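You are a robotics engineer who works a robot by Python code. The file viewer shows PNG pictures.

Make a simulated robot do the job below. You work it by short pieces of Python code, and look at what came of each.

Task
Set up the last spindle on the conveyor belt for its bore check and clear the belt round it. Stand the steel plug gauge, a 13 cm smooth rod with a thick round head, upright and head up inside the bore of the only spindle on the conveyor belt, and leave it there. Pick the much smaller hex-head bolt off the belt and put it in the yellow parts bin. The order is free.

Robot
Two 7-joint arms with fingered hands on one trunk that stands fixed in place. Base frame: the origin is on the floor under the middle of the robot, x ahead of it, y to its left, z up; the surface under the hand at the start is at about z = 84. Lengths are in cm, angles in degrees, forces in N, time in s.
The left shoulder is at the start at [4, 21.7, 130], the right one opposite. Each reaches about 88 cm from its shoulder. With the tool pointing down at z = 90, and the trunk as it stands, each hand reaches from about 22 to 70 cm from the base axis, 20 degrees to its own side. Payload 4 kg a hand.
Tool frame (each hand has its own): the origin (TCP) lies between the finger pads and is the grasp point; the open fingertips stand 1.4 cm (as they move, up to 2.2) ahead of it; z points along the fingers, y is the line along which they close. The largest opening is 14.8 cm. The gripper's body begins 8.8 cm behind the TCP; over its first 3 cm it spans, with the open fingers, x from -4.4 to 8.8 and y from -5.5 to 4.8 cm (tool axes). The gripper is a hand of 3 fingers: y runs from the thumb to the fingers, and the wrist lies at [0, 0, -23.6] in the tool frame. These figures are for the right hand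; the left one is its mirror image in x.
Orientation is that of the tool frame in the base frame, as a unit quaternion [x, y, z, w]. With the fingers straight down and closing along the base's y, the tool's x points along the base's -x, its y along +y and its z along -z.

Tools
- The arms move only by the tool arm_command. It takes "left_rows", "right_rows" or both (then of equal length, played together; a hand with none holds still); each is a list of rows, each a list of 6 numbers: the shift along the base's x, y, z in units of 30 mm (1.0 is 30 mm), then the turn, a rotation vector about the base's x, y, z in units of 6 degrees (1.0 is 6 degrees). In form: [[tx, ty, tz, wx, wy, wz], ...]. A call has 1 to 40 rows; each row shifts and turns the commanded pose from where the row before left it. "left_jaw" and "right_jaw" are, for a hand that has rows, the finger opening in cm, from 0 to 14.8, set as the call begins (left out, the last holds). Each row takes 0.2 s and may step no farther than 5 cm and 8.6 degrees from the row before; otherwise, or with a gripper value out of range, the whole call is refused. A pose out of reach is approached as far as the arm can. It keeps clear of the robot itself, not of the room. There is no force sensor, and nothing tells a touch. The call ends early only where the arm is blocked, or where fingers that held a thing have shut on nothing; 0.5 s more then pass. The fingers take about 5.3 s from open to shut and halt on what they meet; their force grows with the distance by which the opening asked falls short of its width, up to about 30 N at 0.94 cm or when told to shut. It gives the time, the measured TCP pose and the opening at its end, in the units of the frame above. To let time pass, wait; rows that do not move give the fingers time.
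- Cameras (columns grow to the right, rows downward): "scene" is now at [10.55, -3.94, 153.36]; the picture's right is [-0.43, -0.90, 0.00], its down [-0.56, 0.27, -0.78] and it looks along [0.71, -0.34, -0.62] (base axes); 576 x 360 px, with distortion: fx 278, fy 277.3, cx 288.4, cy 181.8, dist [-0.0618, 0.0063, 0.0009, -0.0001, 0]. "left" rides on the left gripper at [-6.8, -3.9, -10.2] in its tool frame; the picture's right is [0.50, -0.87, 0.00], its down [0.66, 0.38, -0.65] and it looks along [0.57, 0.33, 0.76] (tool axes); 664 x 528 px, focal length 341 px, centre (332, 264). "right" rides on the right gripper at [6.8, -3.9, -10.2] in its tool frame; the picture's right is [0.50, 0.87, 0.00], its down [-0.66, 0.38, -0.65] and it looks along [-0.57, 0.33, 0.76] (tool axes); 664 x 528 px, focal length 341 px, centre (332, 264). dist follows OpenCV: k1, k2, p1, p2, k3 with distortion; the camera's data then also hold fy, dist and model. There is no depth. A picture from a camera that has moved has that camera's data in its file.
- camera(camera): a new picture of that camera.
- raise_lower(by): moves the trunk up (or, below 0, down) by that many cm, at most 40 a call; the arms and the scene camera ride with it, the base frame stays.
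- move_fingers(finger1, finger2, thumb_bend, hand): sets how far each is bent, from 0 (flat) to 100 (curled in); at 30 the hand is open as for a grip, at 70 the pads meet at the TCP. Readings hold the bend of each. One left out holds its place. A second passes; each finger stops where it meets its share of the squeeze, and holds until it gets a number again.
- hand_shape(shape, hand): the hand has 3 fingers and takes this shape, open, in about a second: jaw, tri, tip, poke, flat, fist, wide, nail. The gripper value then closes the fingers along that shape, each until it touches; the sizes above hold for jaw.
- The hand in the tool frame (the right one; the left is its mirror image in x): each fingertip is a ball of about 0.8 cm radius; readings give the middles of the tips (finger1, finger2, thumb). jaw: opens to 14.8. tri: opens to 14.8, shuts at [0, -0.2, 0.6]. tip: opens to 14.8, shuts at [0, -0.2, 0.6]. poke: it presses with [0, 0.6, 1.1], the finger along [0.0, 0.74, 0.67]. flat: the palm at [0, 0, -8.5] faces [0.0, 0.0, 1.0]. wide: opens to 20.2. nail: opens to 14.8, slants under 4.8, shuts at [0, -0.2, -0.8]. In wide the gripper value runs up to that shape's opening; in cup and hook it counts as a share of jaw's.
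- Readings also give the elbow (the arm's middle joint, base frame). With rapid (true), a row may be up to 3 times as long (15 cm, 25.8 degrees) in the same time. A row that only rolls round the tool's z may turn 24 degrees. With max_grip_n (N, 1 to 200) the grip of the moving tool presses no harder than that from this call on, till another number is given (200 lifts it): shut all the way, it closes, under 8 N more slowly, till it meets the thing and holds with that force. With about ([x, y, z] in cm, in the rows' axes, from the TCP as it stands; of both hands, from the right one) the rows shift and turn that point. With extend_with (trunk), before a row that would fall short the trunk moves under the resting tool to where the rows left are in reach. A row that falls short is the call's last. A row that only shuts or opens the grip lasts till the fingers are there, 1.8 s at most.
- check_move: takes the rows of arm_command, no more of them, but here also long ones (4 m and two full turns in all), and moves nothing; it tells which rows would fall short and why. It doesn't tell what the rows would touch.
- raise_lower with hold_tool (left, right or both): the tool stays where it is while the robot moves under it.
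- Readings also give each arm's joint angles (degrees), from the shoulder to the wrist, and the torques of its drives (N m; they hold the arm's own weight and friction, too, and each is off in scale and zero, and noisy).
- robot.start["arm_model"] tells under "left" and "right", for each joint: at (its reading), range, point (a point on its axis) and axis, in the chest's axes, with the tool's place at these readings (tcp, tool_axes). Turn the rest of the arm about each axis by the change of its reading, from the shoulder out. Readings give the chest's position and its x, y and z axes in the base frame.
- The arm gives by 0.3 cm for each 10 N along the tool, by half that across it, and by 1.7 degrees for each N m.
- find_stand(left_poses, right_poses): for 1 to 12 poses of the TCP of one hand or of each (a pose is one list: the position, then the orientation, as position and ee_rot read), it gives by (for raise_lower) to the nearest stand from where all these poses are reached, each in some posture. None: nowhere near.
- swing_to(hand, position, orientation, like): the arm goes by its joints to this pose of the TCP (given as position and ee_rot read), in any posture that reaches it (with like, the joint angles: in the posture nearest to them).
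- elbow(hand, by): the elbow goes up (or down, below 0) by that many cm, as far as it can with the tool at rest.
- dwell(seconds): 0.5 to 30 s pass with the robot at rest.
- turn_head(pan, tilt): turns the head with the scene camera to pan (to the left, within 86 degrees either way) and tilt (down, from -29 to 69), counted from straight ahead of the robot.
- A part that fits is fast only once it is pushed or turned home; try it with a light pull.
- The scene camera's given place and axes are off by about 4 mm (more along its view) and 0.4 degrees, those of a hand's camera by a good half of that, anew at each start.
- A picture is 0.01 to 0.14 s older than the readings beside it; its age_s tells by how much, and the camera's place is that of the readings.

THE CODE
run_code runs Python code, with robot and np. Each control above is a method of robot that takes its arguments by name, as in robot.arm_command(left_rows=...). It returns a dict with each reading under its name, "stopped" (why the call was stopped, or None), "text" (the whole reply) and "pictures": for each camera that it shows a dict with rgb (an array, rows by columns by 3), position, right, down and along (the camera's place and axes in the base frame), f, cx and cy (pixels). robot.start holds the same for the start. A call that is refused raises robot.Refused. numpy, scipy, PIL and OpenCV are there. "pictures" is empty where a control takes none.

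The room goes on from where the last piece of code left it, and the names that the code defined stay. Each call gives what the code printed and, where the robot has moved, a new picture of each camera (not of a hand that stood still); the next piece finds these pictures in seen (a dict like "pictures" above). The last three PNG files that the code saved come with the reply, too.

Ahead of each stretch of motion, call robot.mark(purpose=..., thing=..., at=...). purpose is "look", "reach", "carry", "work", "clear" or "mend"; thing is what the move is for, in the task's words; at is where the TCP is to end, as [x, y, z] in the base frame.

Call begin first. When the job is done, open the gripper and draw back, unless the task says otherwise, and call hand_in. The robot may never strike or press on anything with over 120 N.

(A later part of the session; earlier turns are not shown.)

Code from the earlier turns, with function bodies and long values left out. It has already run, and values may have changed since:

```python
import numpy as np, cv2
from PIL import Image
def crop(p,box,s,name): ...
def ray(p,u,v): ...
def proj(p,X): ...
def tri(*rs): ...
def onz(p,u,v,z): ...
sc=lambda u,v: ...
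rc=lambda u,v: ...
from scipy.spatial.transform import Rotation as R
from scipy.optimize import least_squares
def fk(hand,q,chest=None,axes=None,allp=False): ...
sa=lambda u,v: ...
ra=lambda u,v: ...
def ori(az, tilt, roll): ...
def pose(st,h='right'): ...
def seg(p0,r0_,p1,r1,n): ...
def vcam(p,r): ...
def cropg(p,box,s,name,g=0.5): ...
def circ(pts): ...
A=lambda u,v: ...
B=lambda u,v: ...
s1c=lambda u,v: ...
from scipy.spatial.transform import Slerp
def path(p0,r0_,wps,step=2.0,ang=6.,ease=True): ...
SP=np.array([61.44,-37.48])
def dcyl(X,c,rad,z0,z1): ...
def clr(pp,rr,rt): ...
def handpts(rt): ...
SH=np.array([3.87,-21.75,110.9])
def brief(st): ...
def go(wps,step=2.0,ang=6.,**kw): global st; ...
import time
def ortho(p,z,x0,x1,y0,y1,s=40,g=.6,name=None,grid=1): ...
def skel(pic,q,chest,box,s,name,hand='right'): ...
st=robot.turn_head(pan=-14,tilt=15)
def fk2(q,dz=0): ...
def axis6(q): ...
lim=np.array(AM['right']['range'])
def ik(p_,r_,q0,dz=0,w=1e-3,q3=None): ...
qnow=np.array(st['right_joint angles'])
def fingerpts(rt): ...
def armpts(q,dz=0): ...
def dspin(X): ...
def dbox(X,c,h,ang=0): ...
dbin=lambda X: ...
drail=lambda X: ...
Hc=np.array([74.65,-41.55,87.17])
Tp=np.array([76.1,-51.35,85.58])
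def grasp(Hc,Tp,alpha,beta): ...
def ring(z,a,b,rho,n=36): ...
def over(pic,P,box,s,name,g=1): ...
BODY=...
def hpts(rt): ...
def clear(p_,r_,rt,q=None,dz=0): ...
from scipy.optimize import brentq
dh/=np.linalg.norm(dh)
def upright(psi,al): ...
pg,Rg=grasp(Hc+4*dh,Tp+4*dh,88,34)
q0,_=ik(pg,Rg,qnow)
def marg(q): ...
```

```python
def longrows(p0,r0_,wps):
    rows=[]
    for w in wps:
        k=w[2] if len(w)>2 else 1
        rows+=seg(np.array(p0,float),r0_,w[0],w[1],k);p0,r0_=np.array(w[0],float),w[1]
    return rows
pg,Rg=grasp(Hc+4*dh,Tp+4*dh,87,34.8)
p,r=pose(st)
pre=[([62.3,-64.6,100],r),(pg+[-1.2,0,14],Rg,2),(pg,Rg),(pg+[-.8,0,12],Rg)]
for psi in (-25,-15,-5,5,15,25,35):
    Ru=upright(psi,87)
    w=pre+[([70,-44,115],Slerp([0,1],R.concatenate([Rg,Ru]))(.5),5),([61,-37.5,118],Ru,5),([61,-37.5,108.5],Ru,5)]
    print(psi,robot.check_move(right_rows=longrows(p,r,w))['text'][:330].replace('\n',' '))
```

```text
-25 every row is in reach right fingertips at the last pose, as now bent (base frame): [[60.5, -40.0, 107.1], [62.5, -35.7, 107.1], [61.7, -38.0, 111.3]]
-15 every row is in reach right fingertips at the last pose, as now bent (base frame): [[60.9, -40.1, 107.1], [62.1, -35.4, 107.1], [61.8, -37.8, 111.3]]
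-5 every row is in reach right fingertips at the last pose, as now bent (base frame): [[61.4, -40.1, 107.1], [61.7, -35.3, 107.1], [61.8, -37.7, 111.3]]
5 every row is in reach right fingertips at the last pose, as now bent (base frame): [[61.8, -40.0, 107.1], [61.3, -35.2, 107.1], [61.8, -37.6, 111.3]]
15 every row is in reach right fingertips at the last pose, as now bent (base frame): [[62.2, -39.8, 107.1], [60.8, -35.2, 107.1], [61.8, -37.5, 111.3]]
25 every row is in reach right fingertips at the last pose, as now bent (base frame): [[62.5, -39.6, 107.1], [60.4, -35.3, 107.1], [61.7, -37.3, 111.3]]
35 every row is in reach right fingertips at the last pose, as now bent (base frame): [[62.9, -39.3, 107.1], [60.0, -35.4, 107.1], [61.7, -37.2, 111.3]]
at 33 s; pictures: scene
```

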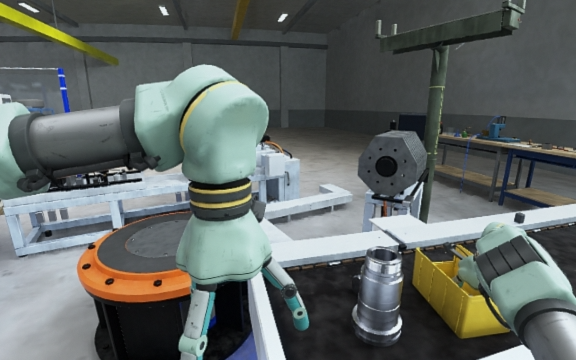

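```python
pg,Rg=grasp(Hc+4.3*dh,Tp+4.3*dh,87,34.6)
pg=pg+[-.3,0,0]
p,r=pose(st)
wps=[([65.8,-57,102.5],Slerp([0,1],R.concatenate([r,Rg]))(.45)),([71.2,-49.5,99.5],Slerp([0,1],R.concatenate([r,Rg]))(.9)),(pg+[-.3,-.5,6],Rg)]
rows,pp,rr=path(np.array([62.4,-64.5,99]),r,wps,step=2.8)
q=qnow
for a,b in list(zip(pp,rr))+[(pg,Rg)]:
    q,err=ik(a,b,q);print(a.round(1),round(err,1),clear(a,b,3.5,q))
robot.mark(purpose='clear',thing='hex-head bolt',at=[62.4,-64.5,99])
if go([([62.4,-64.5,99],r)],step=2.5):
    robot.mark(purpose='mend',thing='steel plug gauge',at=[float(v) for v in pg.round(1)])
    go(wps,step=2.8,right_jaw=5.4,max_grip_n=200)
```

```text
[ 62.4 -64.5  99. ] 0.0 {'hs': 14.5, 'hb': 0.3, 'belt': 12.2, 'a_s': 19.5, 'ab': 19.5, 'ar': 23.4}
[ 62.8 -63.4  99.7] 0.0 {'hs': 13.6, 'hb': 0.9, 'belt': 12.8, 'a_s': 19.8, 'ab': 20.1, 'ar': 23.8}
[ 63.7 -61.2 101. ] 0.0 {'hs': 12.0, 'hb': 2.1, 'belt': 14.0, 'a_s': 20.2, 'ab': 21.1, 'ar': 24.3}
[ 64.7 -59.  102. ] 0.0 {'hs': 10.0, 'hb': 3.1, 'belt': 15.0, 'a_s': 20.4, 'ab': 21.9, 'ar': 24.7}
[ 65.9 -56.8 102.5] 0.0 {'hs': 8.2, 'hb': 3.5, 'belt': 15.4, 'a_s': 19.8, 'ab': 22.1, 'ar': 24.8}
[ 67.3 -54.6 102.4] 0.0 {'hs': 6.5, 'hb': 3.3, 'belt': 15.2, 'a_s': 18.5, 'ab': 21.7, 'ar': 24.7}
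[ 68.8 -52.5 101.7] 0.0 {'hs': 5.1, 'hb': 3.0, 'belt': 14.4, 'a_s': 16.7, 'ab': 20.7, 'ar': 24.4}
[ 70.3 -50.6 100.5] 0.0 {'hs': 4.3, 'hb': 3.2, 'belt': 13.1, 'a_s': 14.8, 'ab': 19.1, 'ar': 23.9}
[ 71.7 -48.9  98.8] 0.0 {'hs': 3.9, 'hb': 3.7, 'belt': 11.5, 'a_s': 12.6, 'ab': 17.4, 'ar': 23.1}
[ 72.8 -47.6  96.9] 0.0 {'hs': 3.5, 'hb': 4.2, 'belt': 9.5, 'a_s': 10.2, 'ab': 15.5, 'ar': 22.2}
[ 73.8 -46.4  94.8] 0.0 {'hs': 2.6, 'hb': 5.3, 'belt': 7.4, 'a_s': 7.8, 'ab': 13.5, 'ar': 21.2}
[ 74.3 -45.8  93.7] 0.0 {'hs': 2.2, 'hb': 5.9, 'belt': 6.2, 'a_s': 6.6, 'ab': 12.5, 'ar': 20.5}
[ 74.6 -45.3  87.7] 0.0 {'hs': 1.9, 'hb': 5.0, 'belt': 0.2, 'a_s': 2.6, 'ab': 7.1, 'ar': 17.3}
t 34.4
stopped None
right_position [62.63, -64.63, 99.06]
right_ee_rot [0.97, -0.076, 0.226, 0.036]
right_width 4.08
right_bend [59.0, 60.0, 59.0]
right_fingertips [[2.4, 1.36, 0.58], [-2.38, 1.43, 0.48], [-0.03, -2.8, 0.61]]
right_joint angles [111.4, 27.3, 124.1, 36.1, 41.4, 74.3, -161.8]
right_joint torques [19.09, -5.61, -3.5, -4.4, 0.11, -0.12, 0.07]
right_elbow [34.02, -40.65, 120.47]
chest position [0.49, -0.22, 112.07]
tilt 26.5 az -13.5
t 37.2
stopped None
right_position [74.1, -45.76, 93.59]
right_ee_rot [0.954, 0.038, 0.289, -0.072]
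right_width 5.44
right_bend [56.0, 56.0, 55.0]
right_fingertips [[2.99, 1.71, 0.57], [-2.97, 1.76, 0.6], [-0.04, -3.51, 0.6]]
right_joint angles [102.4, 14.8, 130.8, 35.4, 59.9, 71.0, -167.2]
right_joint torques [22.01, -2.43, -2.96, -4.16, 0.26, -0.17, 0.07]
right_elbow [38.5, -33.35, 116.34]
chest position [0.63, -0.14, 112.1]
tilt 34.7 az 16.3
at 37 s; pictures: scene, right
```

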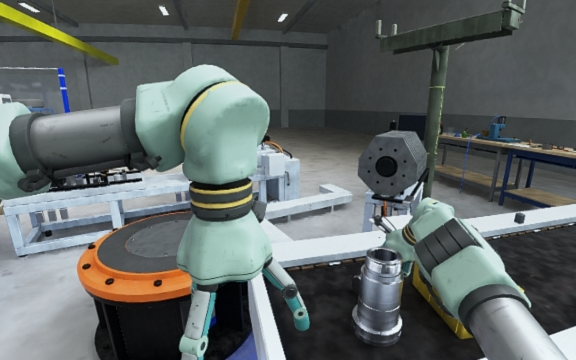

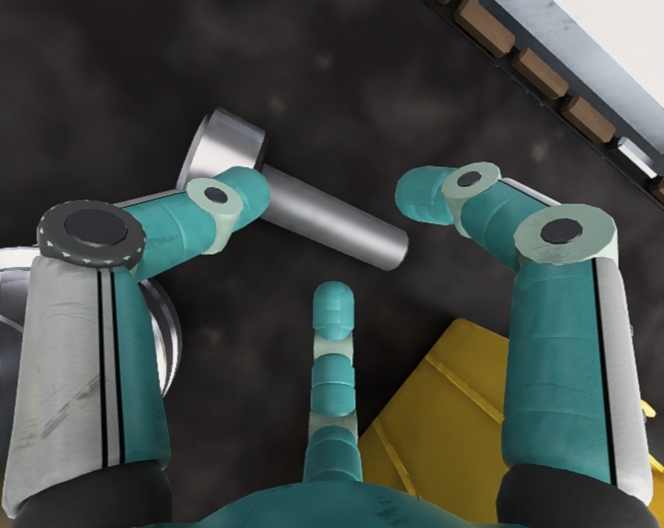

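```python
r12=seen['right']
def gmodel(Hc,Tp,n=60):
    u=(Hc-Tp)/np.linalg.norm(Hc-Tp);h=np.cross(u,[1,0,0]);h/=np.linalg.norm(h);v=np.cross(h,u);t=np.linspace(0,2*np.pi,n)[:,None]
    return np.vstack([Hc+u*a+rad*(h*np.cos(t)+v*np.sin(t)) for a,rad in [(3,2.65),(2.7,3),(0,3),(-2,1.4),(-6,1.4),(-9.9,1.4)]])
robot.mark(purpose='mend',thing='steel plug gauge',at=[float(v) for v in pg.round(1)])
st=robot.move_fingers(thumb_bend=25,hand='right');brief(st)
r13=robot.camera(camera='right')['pictures']['right']
over(r13,gmodel(Hc,Tp),(150,90,430,290),4,'a.png',.7)
```

```text
t 38.5
stopped None
right_position [74.1, -45.78, 93.6]
right_ee_rot [0.954, 0.037, 0.29, -0.07]
right_width 8.66
right_bend [56.0, 56.0, 34.0]
right_fingertips [[2.99, 1.71, 0.57], [-2.97, 1.76, 0.6], [-0.02, -7.95, 0.6]]
right_joint angles [102.4, 14.8, 130.8, 35.4, 59.8, 71.0, -167.2]
right_joint torques [21.86, -1.94, -3.07, -4.47, 0.36, -0.04, 0.07]
right_elbow [38.25, -33.16, 116.58]
chest position [0.64, -0.13, 112.1]
tilt 34.7 az 15.8
at 39 s; pictures: scene, right, a.png
```

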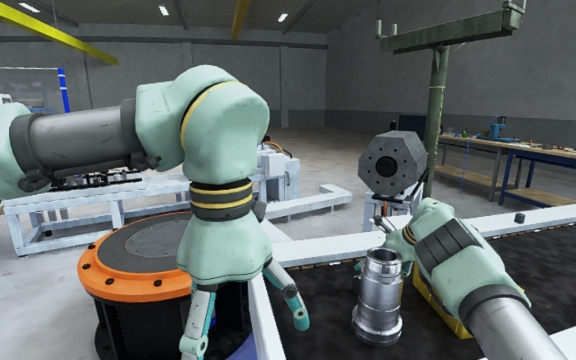

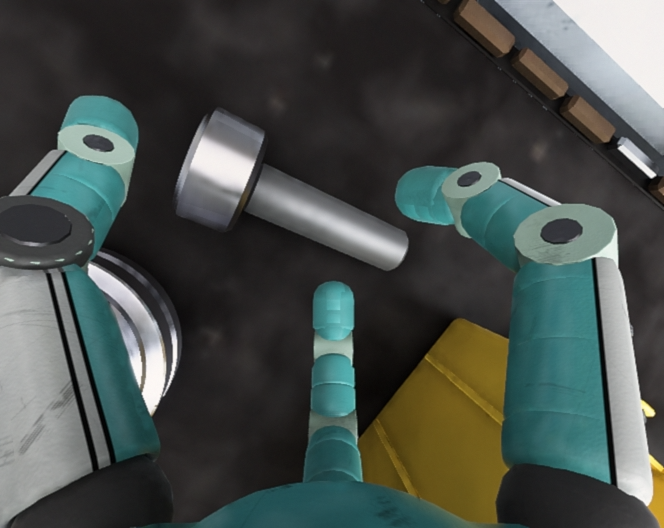

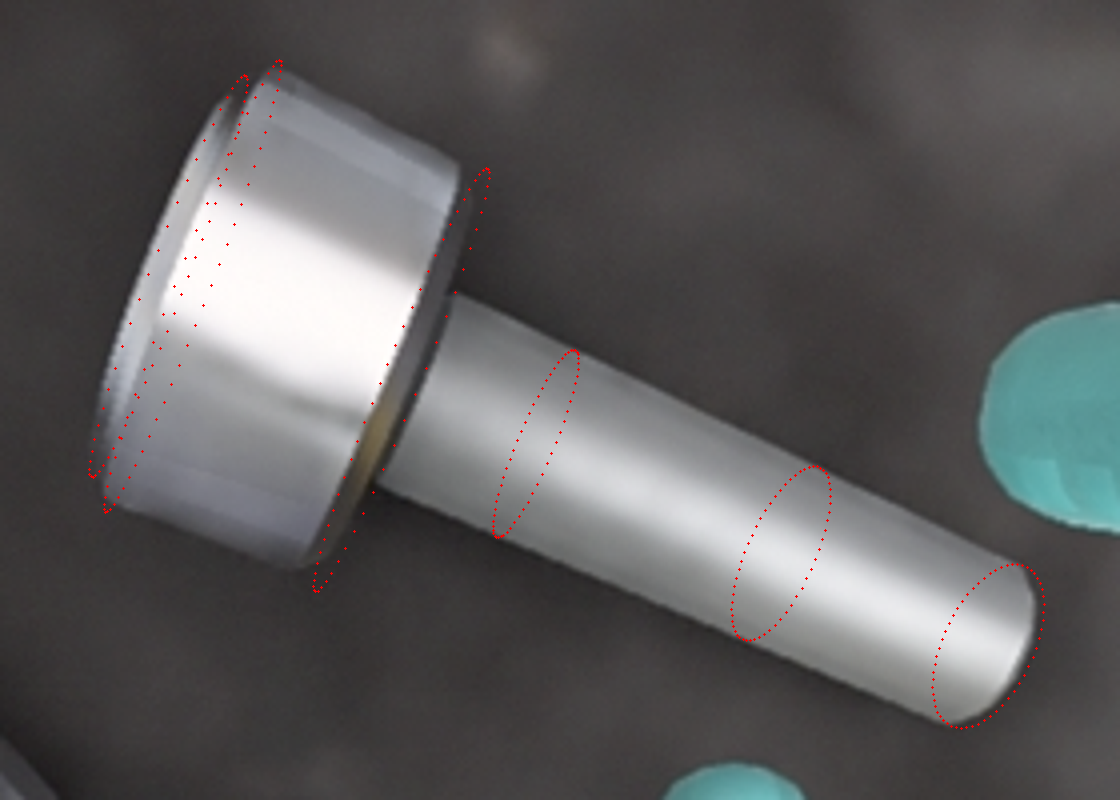

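```python
p,r=pose(st)
Hc=Hc-0.08*dh;Tp=Tp-0.08*dh
u=(Hc-Tp)/np.linalg.norm(Hc-Tp)
def dg(X):
    a=(X-Hc)@u;rad=np.linalg.norm((X-Hc)-np.outer(a,u),axis=1);Y=np.c_[rad,0*rad,a]
    return np.minimum(dcyl(Y,[0,0],2.95,0,3),dcyl(Y,[0,0],1.4,-10,0))
c=robot.check_move(right_rows=seg(p,r,pg,r,4));print(c['text'])
print(r.inv().apply(np.array(c['right fingertips at the last pose, as now bent (base frame)'])-pg))
print(pg,np.degrees((r*Rg.inv()).as_rotvec()))
for f in (0,.4,.6,.8,1):
    a=p+(pg-p)*f;H=hpts([3.45,3.45,8.5]);X=a+r.apply(H[:,:3]);d=dg(X)-H[:,3]
    print(f,[round(d[i:i+15].min(),2) for i in(0,15,30)],X[[0,15,30]].round(1).tolist(),clear(a,r,[3.45,3.45,8.5]))
```

```text
every row is in reach
right fingertips at the last pose, as now bent (base frame): [[77.7, -46.9, 88.7], [72.7, -47.2, 85.4], [74.1, -37.4, 88.1]]
[[ 3.07951669  1.76146005  0.5968278 ]
 [-2.91735863  1.87174067  0.52385769]
 [ 0.04448148 -7.95237084  0.58970825]]
[ 74.62387559 -45.34541823  87.66893158] [-0.23155152  0.16013409 -0.25881773]
0 [np.float64(6.21), np.float64(3.72), np.float64(3.13)] [[77.1, -47.3, 94.6], [72.1, -47.5, 91.3], [73.5, -37.3, 94.1]] {'hs': 2.0, 'hb': 6.0, 'belt': 6.2}
0.4 [np.float64(3.96), np.float64(1.8), np.float64(1.42)] [[77.3, -47.1, 92.2], [72.3, -47.3, 88.9], [73.7, -37.1, 91.7]] {'hs': 1.9, 'hb': 5.1, 'belt': 3.8}
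0.6 [np.float64(2.89), np.float64(1.07), np.float64(0.89)] [[77.4, -47.0, 91.0], [72.4, -47.2, 87.7], [73.8, -37.0, 90.5]] {'hs': 1.9, 'hb': 5.0, 'belt': 2.7}
0.8 [np.float64(1.87), np.float64(0.66), np.float64(0.4)] [[77.5, -47.0, 89.9], [72.5, -47.1, 86.5], [73.9, -37.0, 89.3]] {'hs': 1.9, 'hb': 5.0, 'belt': 1.5}
1 [np.float64(0.97), np.float64(0.7), np.float64(0.05)] [[77.6, -46.9, 88.7], [72.7, -47.1, 85.3], [74.0, -36.9, 88.2]] {'hs': 1.9, 'hb': 5.1, 'belt': 0.3}
at 39 s; pictures: scene
```

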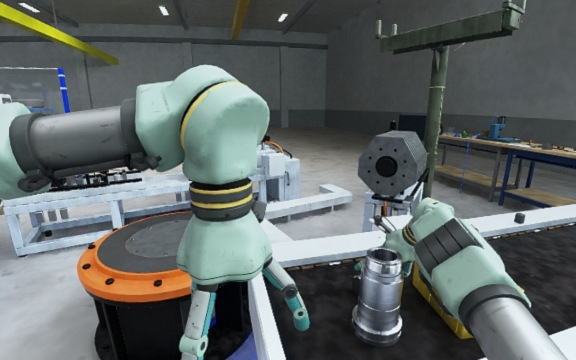

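```python
go([(pg+[-.2,.45,3.2],r),(pg+[-.02,.3,0.05],r)],step=1.0)
```

```text
t 40.6
stopped None
right_position [74.65, -45.02, 87.75]
right_ee_rot [0.953, 0.039, 0.291, -0.072]
right_width 9.79
right_bend [56.0, 56.0, 31.0]
right_fingertips [[2.99, 1.71, 0.57], [-2.97, 1.76, 0.6], [-0.02, -9.18, 0.21]]
right_joint angles [95.2, 14.6, 129.4, 32.4, 67.3, 67.6, -167.2]
right_joint torques [21.83, -0.4, -2.92, -4.27, 0.42, -0.15, 0.07]
right_elbow [38.94, -33.05, 112.46]
chest position [0.65, -0.13, 112.15]
tilt 34.9 az 16.2
at 41 s; pictures: scene, right
```

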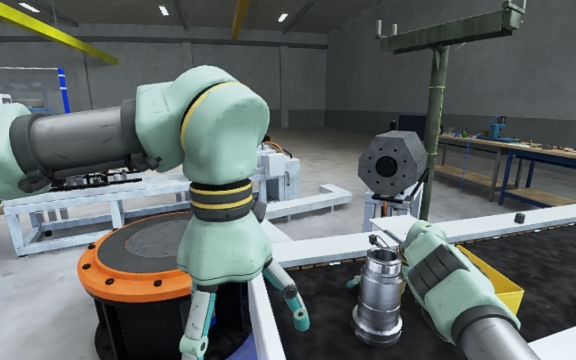

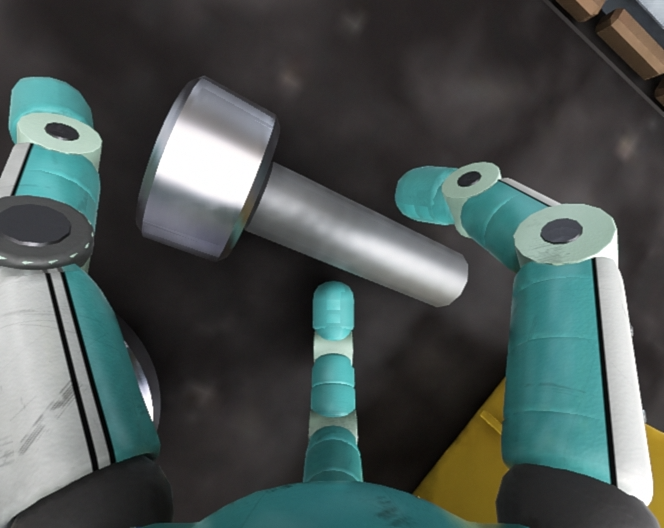

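```python
r14=seen['right']
robot.mark(purpose='mend',thing='steel plug gauge',at=st['right_position'])
st=robot.move_fingers(thumb_bend=55,hand='right');brief(st)
```

```text
t 42.8
stopped None
right_position [74.63, -44.9, 87.73]
right_ee_rot [0.954, 0.039, 0.29, -0.071]
right_width 4.59
right_bend [56.0, 56.0, 55.0]
right_fingertips [[2.99, 1.71, 0.57], [-2.97, 1.76, 0.6], [-0.04, -3.61, 0.59]]
right_joint angles [95.3, 14.3, 129.4, 32.9, 67.4, 67.4, -167.4]
right_joint torques [22.86, -1.33, -3.06, -3.73, 0.4, -0.14, 0.04]
right_elbow [38.91, -33.03, 112.29]
chest position [0.64, -0.13, 112.15]
tilt 34.7 az 16.1
at 43 s; pictures: scene, right
```

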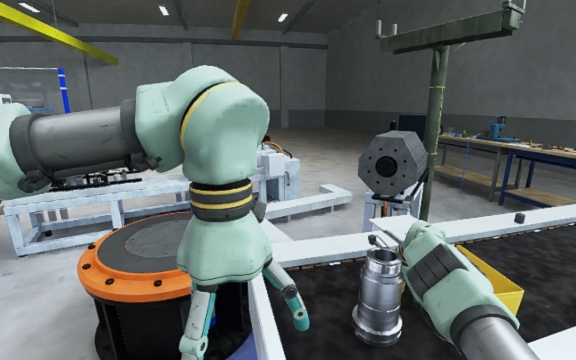

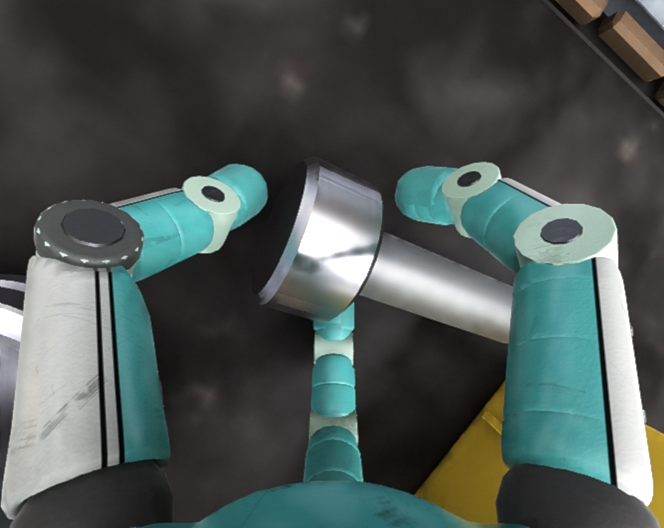

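```python
time.sleep(1)
r15=robot.camera(camera='right')['pictures']['right']
cropg(r15,(235,140,535,360),4,'a.png',.7)
cropg(r14,(120,60,480,320),3,'b.png',.7)
```

```text
at 43 s; pictures: a.png, b.png
```

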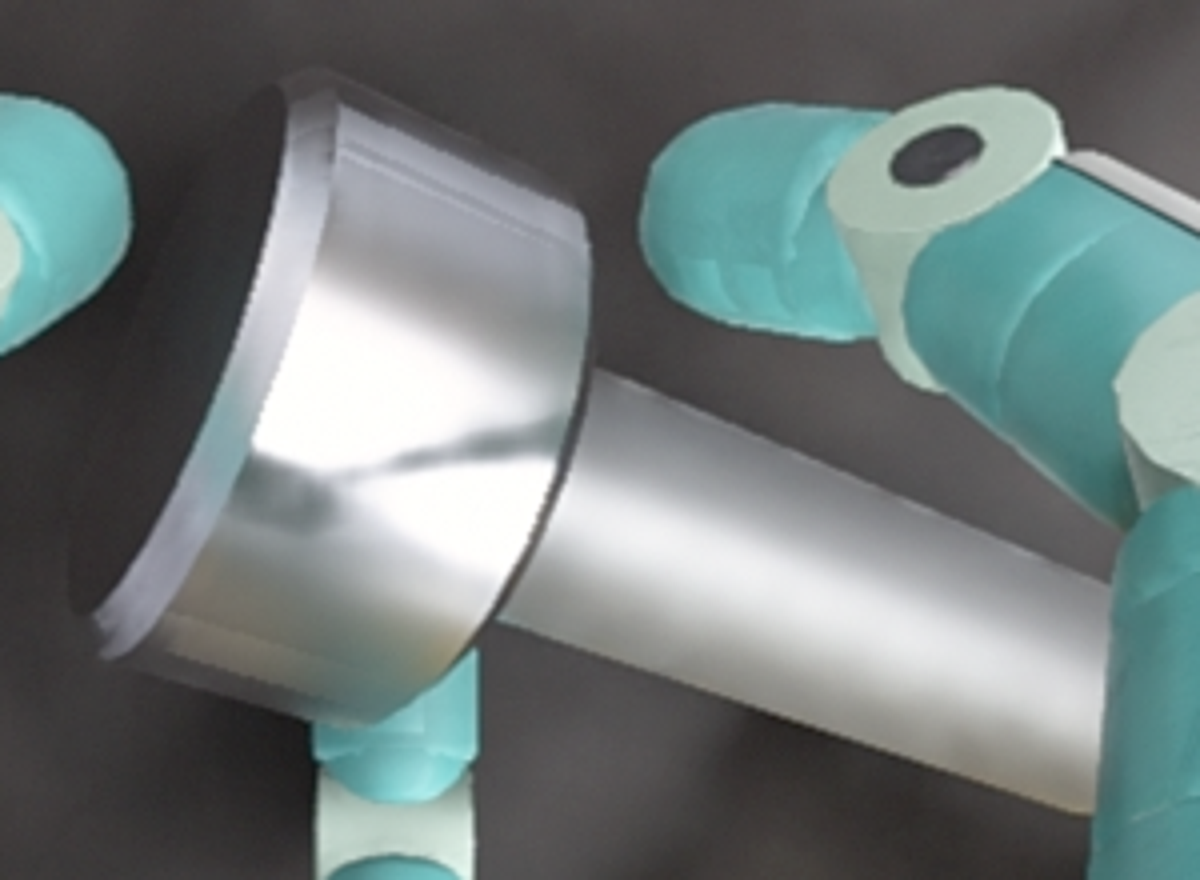

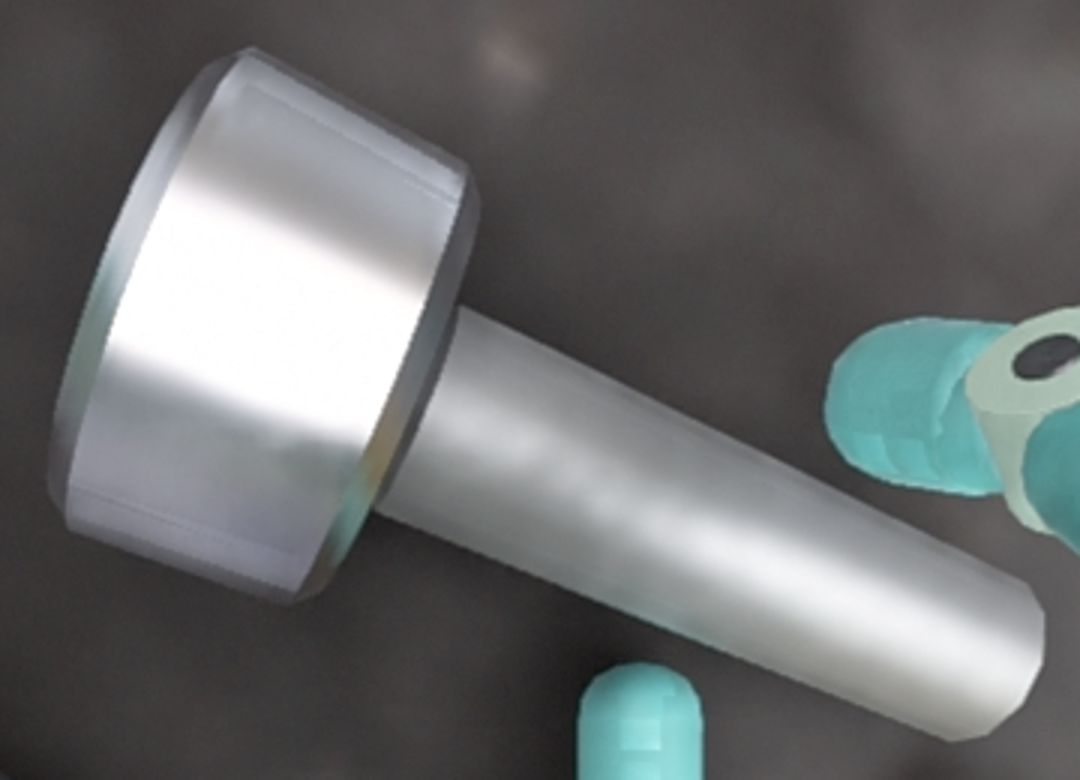

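```python
def edge_res(pic,uv,H,u,rad):
    o,d=ray(pic,*uv);n=np.cross(d,u);n/=np.linalg.norm(n);return abs((H-o)@n)-rad
def circ_res(pic,uv,H,u,a,rad):
    h=np.cross(u,[1,0,0]);h/=np.linalg.norm(h);v=np.cross(h,u);t=np.linspace(0,2*np.pi,361)[:,None]
    P=H+a*u+rad*(h*np.cos(t)+v*np.sin(t));Q=P-pic['position'];d=Q@pic['along']
    U=proj(pic,P).astype(np.float64)
    A_,B_=U[:-1],U[1:];e=B_-A_;f=np.clip(((uv-A_)*e).sum(1)/(e*e).sum(1),0,1);D=np.array(uv)-(A_+f[:,None]*e);i=np.argmin((D*D).sum(1))
    return np.sign(e[i,0]*D[i,1]-e[i,1]*D[i,0])*np.linalg.norm(D[i])*d.mean()/pic['f']
def uvec(az,el): az,el=np.radians([az,el]);return np.array([np.cos(az)*np.cos(el),np.sin(az)*np.cos(el),np.sin(el)])
Bq=lambda u,v:(120+u/3,60+v/3)
def f14(x):
    H=x[:3];u=uvec(*x[3:5]);Rh,Rr,T,c=x[5:]
    o=[edge_res(r14,Bq(*q),H,u,Rr) for q in [(465,306),(750,443),(1020,577),(378,510),(660,625),(940,737)]]
    o+=[edge_res(r14,Bq(*q),H,u,Rh) for q in [(255,48),(460,158),(72,530),(280,603)]]
    o+=[circ_res(r14,Bq(*q),H,u,T-c,Rh) for q in [(215,100),(175,178),(107,347),(75,465)]]
    o+=[circ_res(r14,Bq(*q),H,u,c,Rh) for q in [(459,205),(428,290),(366,440),(320,540)]]
    o+=[circ_res(r14,Bq(*q),H,u,0,Rh-c) for q in [(478,230),(458,306),(425,405),(375,510)]]
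    o+=[circ_res(r14,Bq(*q),H,u,T,Rh-c) for q in [(175,115),(135,190),(85,320),(55,430)]]
    o+=[circ_res(r14,Bq(*q),H,u,T-13,Rr-c) for q in [(1045,625),(1038,672),(1010,715)]]
    return o
sol=least_squares(f14,np.r_[Hc,98,9,2.95,1.4,3,.3]);print(sol.x.round(2),np.round(sol.fun,2))
Rh,Rr,T,cf=sol.x[5:]
Aq=lambda u,v:(235+u/4,140+v/4)
def fitg(pic,m,rod,head,top,bot,face,x0):
    def f(x):
        H=x[:3];u=x[3:]/np.linalg.norm(x[3:])
        return [edge_res(pic,m(*q),H,u,Rr) for q in rod]+[edge_res(pic,m(*q),H,u,Rh) for q in head]+[circ_res(pic,m(*q),H,u,T-cf,Rh) for q in top]+[circ_res(pic,m(*q),H,u,cf,Rh) for q in bot]+[circ_res(pic,m(*q),H,u,T,Rh-cf) for q in face]+[np.linalg.norm(x[3:])-1]
    s=least_squares(f,x0);print('res',np.abs(s.fun).max().round(3));return s.x[:3],s.x[3:]
H15,u15=fitg(r15,Aq,[(600,369),(850,475),(1105,583),(500,621),(800,724),(1075,814)],[(335,70),(570,198),(115,662),(340,724)],[(335,140),(311,275),(252,445),(165,610)],[(587,300),(560,450),(495,600)],[(285,140),(250,300),(180,485),(120,585)],np.r_[Hc+4*dh,u])
p,r=pose(st);print(H15.round(2),u15.round(3),r.inv().apply(H15-p).round(2),r.inv().apply(u15).round(3))
```

```text
[ 74.69 -41.56  86.93  98.16   7.64   2.9    1.4    3.09   0.34] [-0.01  0.02 -0.01 -0.02  0.01  0.   -0.    0.    0.01 -0.    0.02  0.01
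  0.03  0.03  0.    0.    0.02  0.05  0.04 -0.02 -0.08 -0.03 -0.03 -0.02
 -0.03 -0.   -0.03  0.03 -0.01]
res 0.071
[ 74.62 -45.85  86.84] [-0.174  0.975  0.138] [-0.54  1.04  0.57] [-0.035 -0.998 -0.054]
at 43 s; pictures: none, as the robot has not moved
```

```python
d=r.apply([-.48,.33,.05]);print(d,clear(p+d,r,3.2))
robot.mark(purpose='mend',thing='steel plug gauge',at=[float(v) for v in (p+d).round(1)])
st=robot.arm_command(right_rows=seg(p,r,p+d,r,2)+[[0]*6],right_jaw=0,max_grip_n=200);brief(st)
```

```text
[-0.33238423 -0.33371315 -0.34634702] {'hs': 1.6, 'hb': 5.1, 'belt': 0.1}
t 44.1
stopped None
right_position [74.54, -45.27, 87.38]
right_ee_rot [0.954, 0.038, 0.289, -0.071]
right_width 3.74
right_bend [61.0, 61.0, 58.0]
right_fingertips [[2.09, 1.15, 0.6], [-2.11, 1.34, 0.71], [-0.02, -3.22, 0.6]]
right_joint angles [95.3, 14.6, 129.7, 33.6, 67.8, 67.3, -168.5]
right_joint torques [21.9, -1.36, -3.12, -3.49, 0.27, -0.2, 0.02]
right_elbow [38.93, -33.08, 112.35]
chest position [0.64, -0.12, 112.15]
tilt 34.6 az 16.1
at 44 s; pictures: scene, right
```

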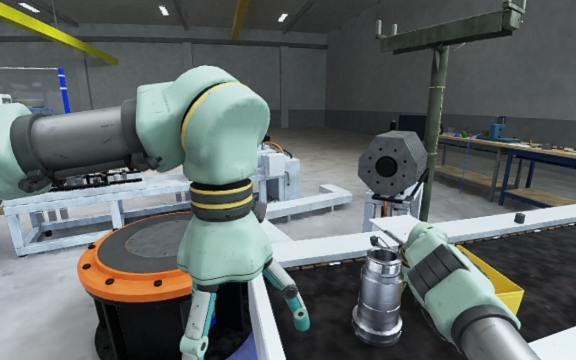

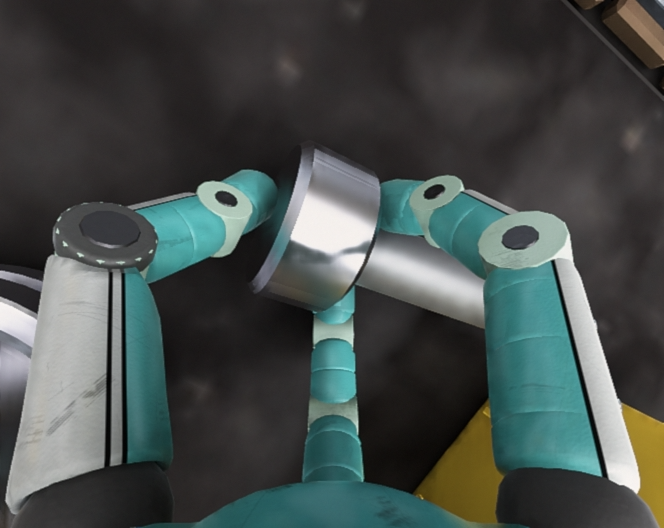

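```python
r16=seen['right']
p,r=pose(st)
robot.mark(purpose='carry',thing='steel plug gauge',at=[61,-37.5,108.5])
go([(p+[-.1,-.2,4],r)],step=.8)
r17=robot.camera(camera='right')['pictures']['right']
Image.fromarray(np.vstack([q['rgb'][130:340,210:500] for q in (r16,r17)])).resize((290*3,420*3),Image.BICUBIC).save('a.png')
```

```text
t 46.7
stopped None
right_position [74.21, -45.61, 91.48]
right_ee_rot [0.953, 0.039, 0.291, -0.071]
right_width 3.7
right_bend [64.0, 62.0, 58.0]
right_fingertips [[1.68, 1.22, 0.57], [-1.95, 1.19, 0.59], [0.01, -2.81, 0.55]]
right_joint angles [100.1, 13.5, 127.9, 37.2, 65.6, 70.5, -169.7]
right_joint torques [27.69, -1.51, -4.09, -6.16, 1.02, -0.11, -0.01]
right_elbow [38.69, -32.44, 115.18]
chest position [0.74, -0.26, 112.08]
tilt 34.9 az 16.1
at 47 s; pictures: scene, right, a.png
```

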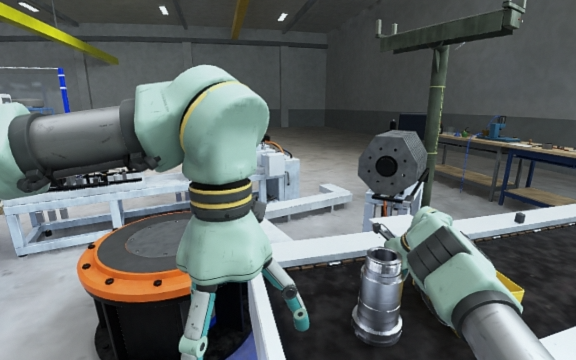

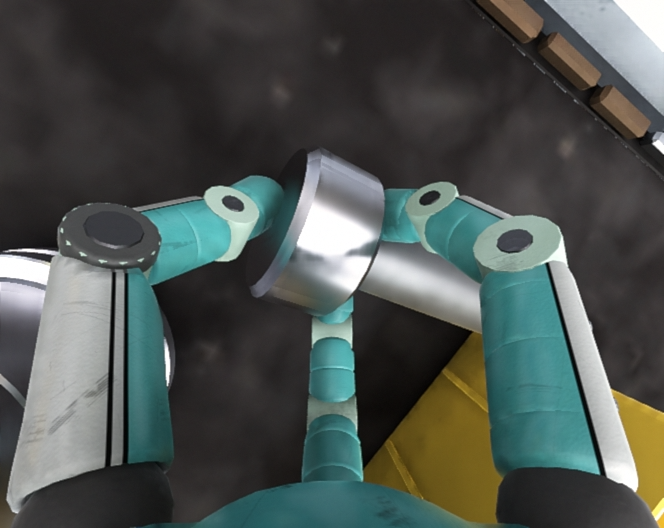

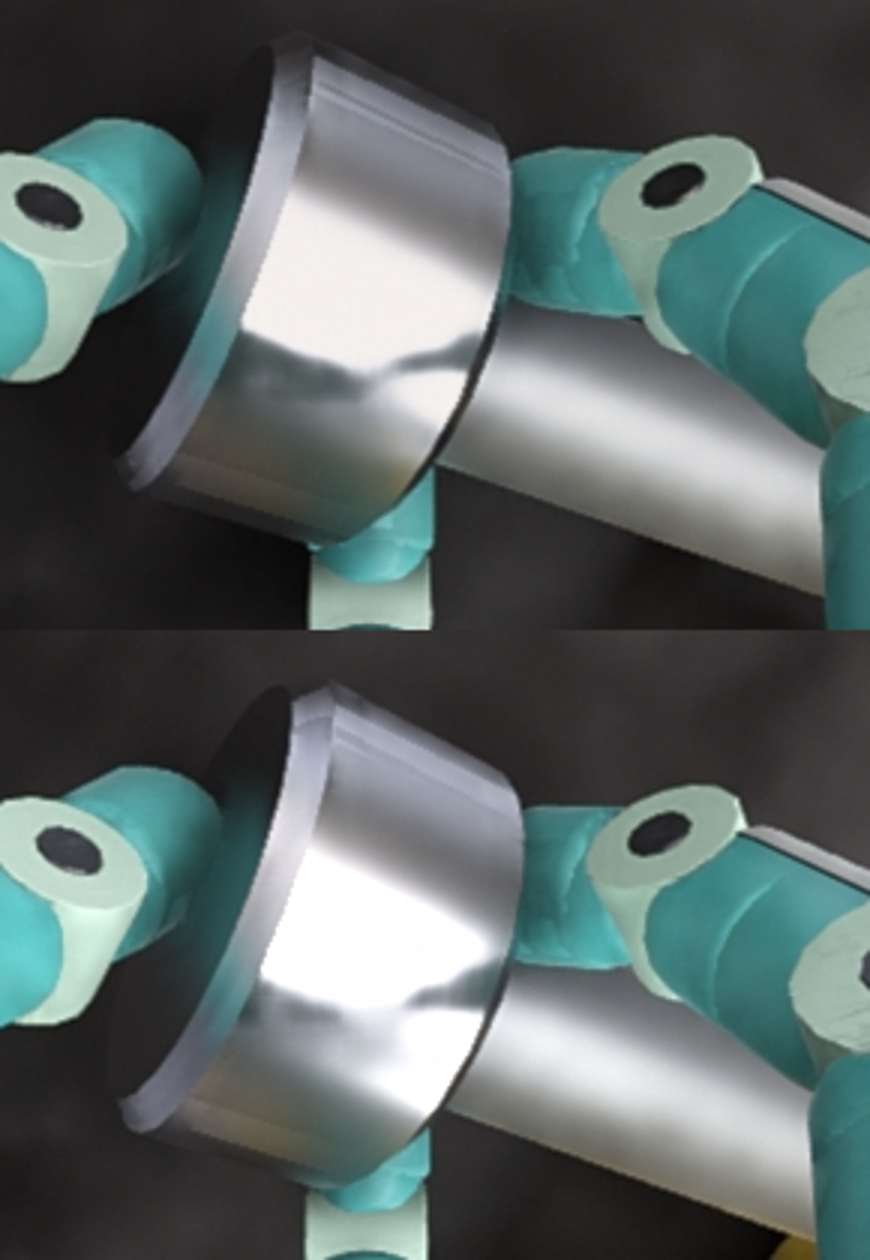

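```python
Cq=lambda u,v:(210+u/3,130+(v-630)/3)
p,r=pose(st)
H17,u17=fitg(r17,Cq,[(450,1112),(640,1176),(805,1236),(700,1032),(805,1080)],[(340,685),(500,775),(140,1135),(320,1185)],[(332,750),(308,860),(258,985),(185,1098)],[(522,860),(503,970),(440,1105)],[(290,730),(265,860),(205,1000),(140,1090)],np.r_[H15+[0,0,4],u15])
Ht=r.inv().apply(H17-p);ut=r.inv().apply(u17);print(Ht.round(2),ut.round(3))
qnow=np.array(st['right_joint angles'])
for dz in (12,19):
 for psi in (-15,0,15,30):
    Ru=upright(psi,87);p1=p+[0,0,dz]
    _,pp,rr=path(p1,r,[([70,-44,115],Slerp([0,1],R.concatenate([r,Ru]))(.5)),([61,-37.5,118],Ru),([61,-37.5,108.5],Ru)],3,8)
    q=qnow;Q=[]
    for a,b in zip(pp,rr): q,err=ik(a,b,q,dz);Q.append(np.r_[q,err])
    Q=np.array(Q);print(dz,psi,Q.min(0).round(),Q.max(0).round(),q.round(),fk2(q,dz)[2][3].round())
    out=[]
    for q3 in (20,40,60,80,100,120,140):
        q,err=ik(np.array([61,-37.5,109]),Ru,np.array([100,10,q3,110,130,110,-140],float),dz,1e-4,q3)
        if err<.1 and abs(q[2]-q3)<3: out.append((round(marg(q)),q.round().astype(int).tolist(),fk2(q,dz)[2][3].round().astype(int).tolist()))
    print('   ',out)
```

```text
res 0.186
[-0.34  0.24  0.41] [ 0.114 -0.973 -0.203]
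12 -15 [  99.  -23.  109.   33.   65.   57. -172.    0.] [ 122.   17.  147.  126.  163.  101. -157.    1.] [ 101.  -21.  135.  120.  163.  101. -162.] [ 39. -11. 128.]
    [(4, [105, -18, 140, 121, 160, 103, -168], [39, -12, 130])]
12 0 [  98.  -15.  108.   33.   65.   64. -172.    0.] [ 126.   18.  147.  123.  136.  124. -166.    1.] [  98.  -13.  130.  117.  136.  124. -172.] [ 40. -16. 127.]
    [(5, [92, -18, 120, 118, 141, 124, -161], [40, -13, 123])]
12 15 [  84.  -13.   96.   33.   65.   72. -172.    0.] [ 135.   20.  147.  115.  120.  154. -167.    2.] [  84.  -11.  109.  109.  120.  150. -172.] [ 40. -17. 118.]
    [(7, [60, -13, 80, 110, 157, 135, -129], [36, -16, 106]), (10, [77, -13, 100, 110, 130, 148, -160], [39, -16, 115])]
12 30 [  99.   15.  127.   33.   65.   72. -172.    0.] [ 133.   22.  147.   97.   82.  105. -165.    5.] [ 116.   20.  147.   89.   82.  105. -172.] [ 36. -36. 136.]
    [(1, [62, -4, 80, 97, 136, 163, -153], [37, -22, 106])]
19 -15 [  91.  -23.  103.   33.   65.   57. -172.    0.] [ 114.   17.  147.  122.  164.  106. -158.    2.] [  95.  -15.  143.  113.  164.  106. -172.] [ 40. -14. 131.]
    []
19 0 [  87.  -17.  102.   33.   65.   62. -172.    0.] [ 116.   19.  147.  119.  146.  125. -164.    2.] [  87.  -14.  129.  110.  146.  124. -169.] [ 40. -15. 126.]
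    [(5, [81, -18, 120, 111, 152, 121, -159], [39, -13, 123])]
19 15 [  77.  -13.   94.   33.   65.   71. -172.    0.] [ 123.   21.  147.  111.  130.  152. -167.    3.] [  77.  -10.  114.  102.  130.  144. -172.] [ 39. -18. 121.]
    [(10, [67, -13, 100, 103, 147, 138, -153], [37, -16, 116])]
19 30 [  99.   15.  127.   33.   65.   72. -172.    0.] [ 122.   23.  147.   91.   87.  111. -166.    6.] [ 101.   19.  147.   79.   87.  111. -172.] [ 38. -35. 134.]
    [(6, [53, -4, 80, 90, 158, 145, -143], [34, -22, 109])]
at 47 s; pictures: none, as the robot has not moved
```

```python
H17,u17=fitg(r17,Cq,[(450,1112),(640,1176),(805,1236)],[(340,685),(500,775),(140,1135),(320,1185)],[(332,750),(308,860),(258,985),(185,1098)],[(522,860),(503,970),(440,1105)],[(290,730),(265,860),(205,1000),(140,1090)],np.r_[H15+[0,0,4],u15])
Ht=r.inv().apply(H17-p);ut=r.inv().apply(u17);print(Ht.round(2),ut.round(3))
robot.mark(purpose='carry',thing='steel plug gauge',at=[61,-37.5,108.5])
st=robot.raise_lower(by=12);brief(st)
p,r=pose(st)
for psi in (-15,-5,5,15,25):
    Ru=upright(psi,85)
    rows,pp,rr=path(p,r,[([70,-43.5,114],Slerp([0,1],R.concatenate([r,Ru]))(.5)),([61,-37.5,118.5],Ru)],3,6)
    print(psi,robot.check_move(right_rows=rows+seg(pp[-1],Ru,[61,-37.5,108],Ru,6))['text'][:300].replace('\n',' '))
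r18=robot.camera(camera='right')['pictures']['right']
cropg(r18,(235,140,535,360),4,'a.png',.7)
```

```text
res 0.062
[-0.28  0.67  0.44] [ 0.022 -0.994 -0.104]
t 49.0
stopped None
right_position [74.22, -45.66, 103.2]
right_ee_rot [0.954, 0.039, 0.29, -0.07]
right_width 3.7
right_bend [63.0, 62.0, 58.0]
right_fingertips [[1.77, 1.1, 0.43], [-1.95, 1.19, 0.59], [0.01, -2.81, 0.55]]
right_joint angles [100.1, 13.6, 128.4, 37.1, 65.2, 70.3, -169.6]
right_joint torques [28.46, -2.3, -4.24, -5.83, 1.02, -0.08, -0.07]
right_elbow [38.79, -32.62, 127.33]
chest position [0.86, -0.28, 124.0]
tilt 34.7 az 15.9
-15 right hand would fall short: row 17 (row 17: the arm would meet the robot's body; short by 0.9 cm and 4.0 degrees; another posture of the arm reaches the last pose; with extend_with the robot looks for a place from which the rows are in reach) right fingertips at the last pose, as now bent (base fra
-5 right hand would fall short: row 24 (row 24: the arm would meet the other arm; short by 1.4 cm and 0.0 degrees; another posture of the arm reaches the last pose; with extend_with the robot looks for a place from which the rows are in reach) right fingertips at the last pose, as now bent (base frame)
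5 every row is in reach right fingertips at the last pose, as now bent (base frame): [[61.6, -39.2, 107.1], [61.3, -35.4, 107.0], [61.7, -37.4, 110.9]]
15 every row is in reach right fingertips at the last pose, as now bent (base frame): [[61.8, -39.1, 107.1], [61.0, -35.4, 106.9], [61.7, -37.3, 110.9]]
25 every row is in reach right fingertips at the last pose, as now bent (base frame): [[62.1, -38.9, 107.1], [60.6, -35.4, 106.9], [61.7, -37.2, 110.9]]
at 49 s; pictures: scene, right, left, a.png
```

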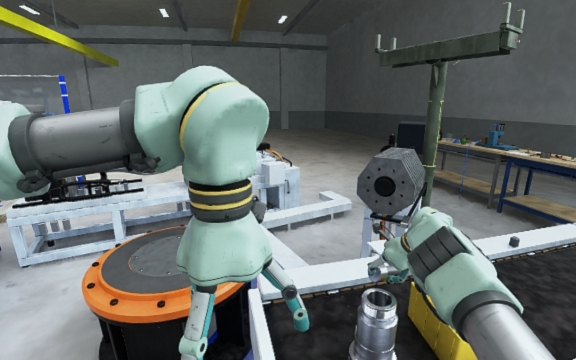

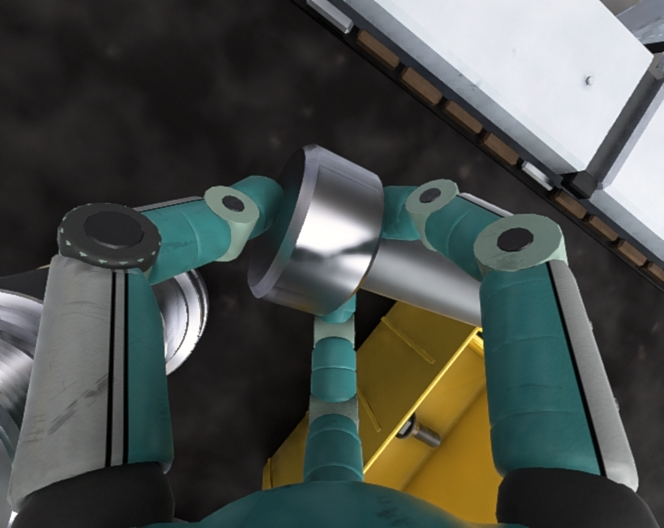

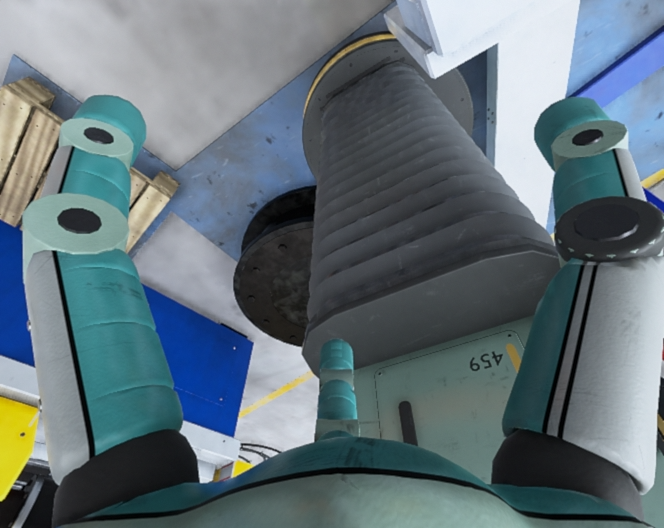

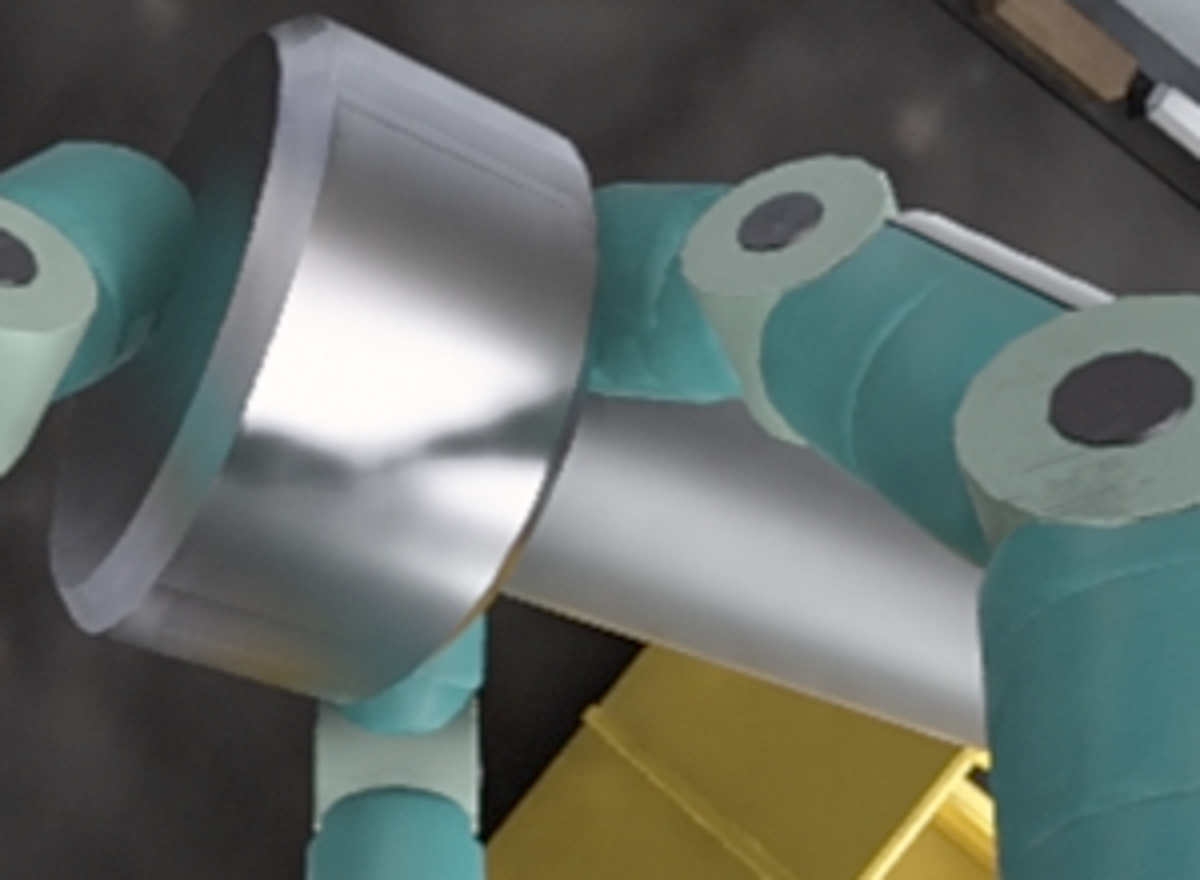

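```python
H18,u18=fitg(r18,Aq,[(502,594),(640,640),(800,692),(960,744)],[(330,19),(565,135),(105,635),(340,702)],[(334,110),(312,215),(245,410),(165,570)],[(596,260),(570,410),(505,555)],[(278,70),(262,200),(195,400),(120,540),(55,520),(200,105),(235,58)],np.r_[p+r.apply(Ht),r.apply(ut)])
Ht=r.inv().apply(H18-p);ut=r.inv().apply(u18);print(Ht.round(2),ut.round(3))
def level(Ru,ut):
    v=Ru.apply(ut);ax=np.cross(v,[0,0,1]);return R.from_rotvec(ax/np.linalg.norm(ax)*np.arcsin(np.linalg.norm(ax)))*Ru
Ru=level(upright(12,85),ut)
pa=np.r_[SP,105.1+10+2.5]-Ru.apply(Ht)
wps=[([70,-43.5,114],Slerp([0,1],R.concatenate([r,Ru]))(.5)),(pa,Ru)]
rows,pp,rr=path(p,r,wps,2,4)
print(len(rows),pa)
print([ (round(float(dspin(a+b.apply(gmodel(Ht,Ht-9.9*ut))).min()),1),clear(a,b,2.4)['hs']) for a,b in zip(pp,rr)])
c=robot.check_move(right_rows=rows+seg(pa,Ru,pa-[0,0,10],Ru,8));print(c['text'])
if 'every row is in reach' in c['text']: go(wps,2,4)
```

```text
res 0.045
[0.01 0.68 0.4 ] [-0.022 -0.996 -0.085]
25 [ 61.10231379 -37.55668212 118.30785315]
[(7.0, 5.4), (7.0, 5.6), (7.0, 6.1), (6.8, 6.7), (6.6, 6.7), (6.6, 6.4), (6.6, 6.1), (6.8, 5.9), (7.2, 5.7), (7.3, 5.6), (7.4, 5.6), (7.5, 5.7), (7.7, 5.8), (8.0, 6.0), (7.4, 6.2), (6.7, 6.6), (5.9, 7.0), (4.6, 7.4), (3.4, 7.7), (2.3, 8.0), (1.6, 8.3), (1.7, 8.6), (1.9, 9.0), (2.2, 9.3), (2.4, 9.8), (2.6, 9.8)]
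every row is in reach
right fingertips at the last pose, as now bent (base frame): [[61.8, -39.2, 107.3], [61.2, -35.4, 107.3], [61.8, -37.4, 111.2]]
t 57.3
stopped None
right_position [61.09, -37.42, 118.44]
right_ee_rot [0.569, -0.471, 0.418, -0.529]
right_width 3.74
right_bend [63.0, 63.0, 58.0]
right_fingertips [[1.91, 1.03, 0.54], [-1.83, 1.29, 0.52], [0.01, -2.81, 0.55]]
right_joint angles [67.0, -13.0, 69.4, 117.0, 142.3, 141.2, -121.3]
right_joint torques [22.46, 1.53, -8.36, 1.86, 2.23, 1.11, 0.01]
right_elbow [37.86, -16.25, 110.11]
chest position [0.65, -0.19, 124.08]
tilt 84.8 az 12.1
at 57 s; pictures: scene, right
```

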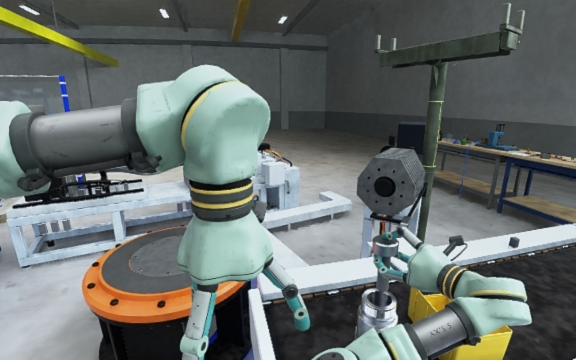

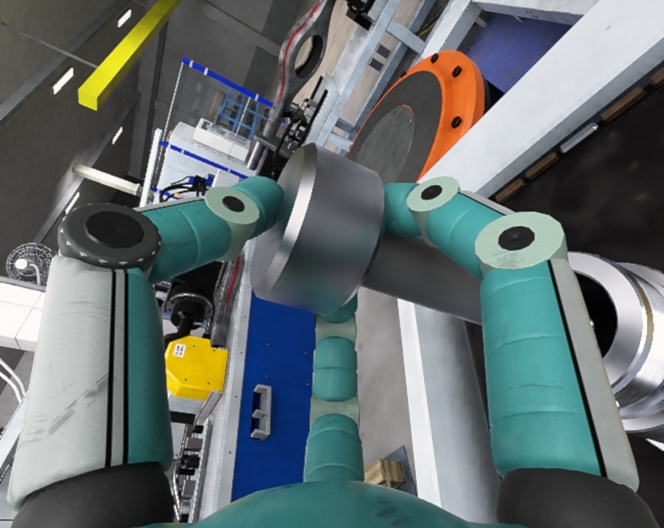

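```python
r19=seen['right'];s19=seen['scene'];p,r=pose(st)
Hn=p+r.apply(Ht);un=r.apply(ut);print(Hn,un,Hn-9.9*un)
RIM=np.vstack([ring(105.1,a,a,a,80) for a in (2.9,4.1)])+[*SP,0]
M=np.vstack([gmodel(Hn,Hn-9.9*un),RIM])
over(r19,M,(235,130,664,450),3,'a.png',.7)
over(s19,M[::2],(345,210,435,335),8,'b.png',.7)
qnow=np.array(st['right_joint angles'])
q,err=ik(p-[0,0,10],r,qnow,12);print(q.round(),err,fk2(q,12)[2][3],clear(p-[0,0,10],r,2.4,q,12))
```

```text
[ 61.42311502 -37.34380174 117.72993211] [6.52973712e-03 3.20425674e-04 9.99978574e-01] [ 61.35847062 -37.34697395 107.83014422]
[  62.  -16.   82.  112.  154.  132. -128.] 0.00010780402204468015 [ 36.1680404  -14.65674782 106.92969457] {'hs': 0.1, 'hb': 14.7, 'belt': 20.4, 'a_s': 15.7, 'ab': 19.0, 'ar': 11.5}
at 57 s; pictures: a.png, b.png
```

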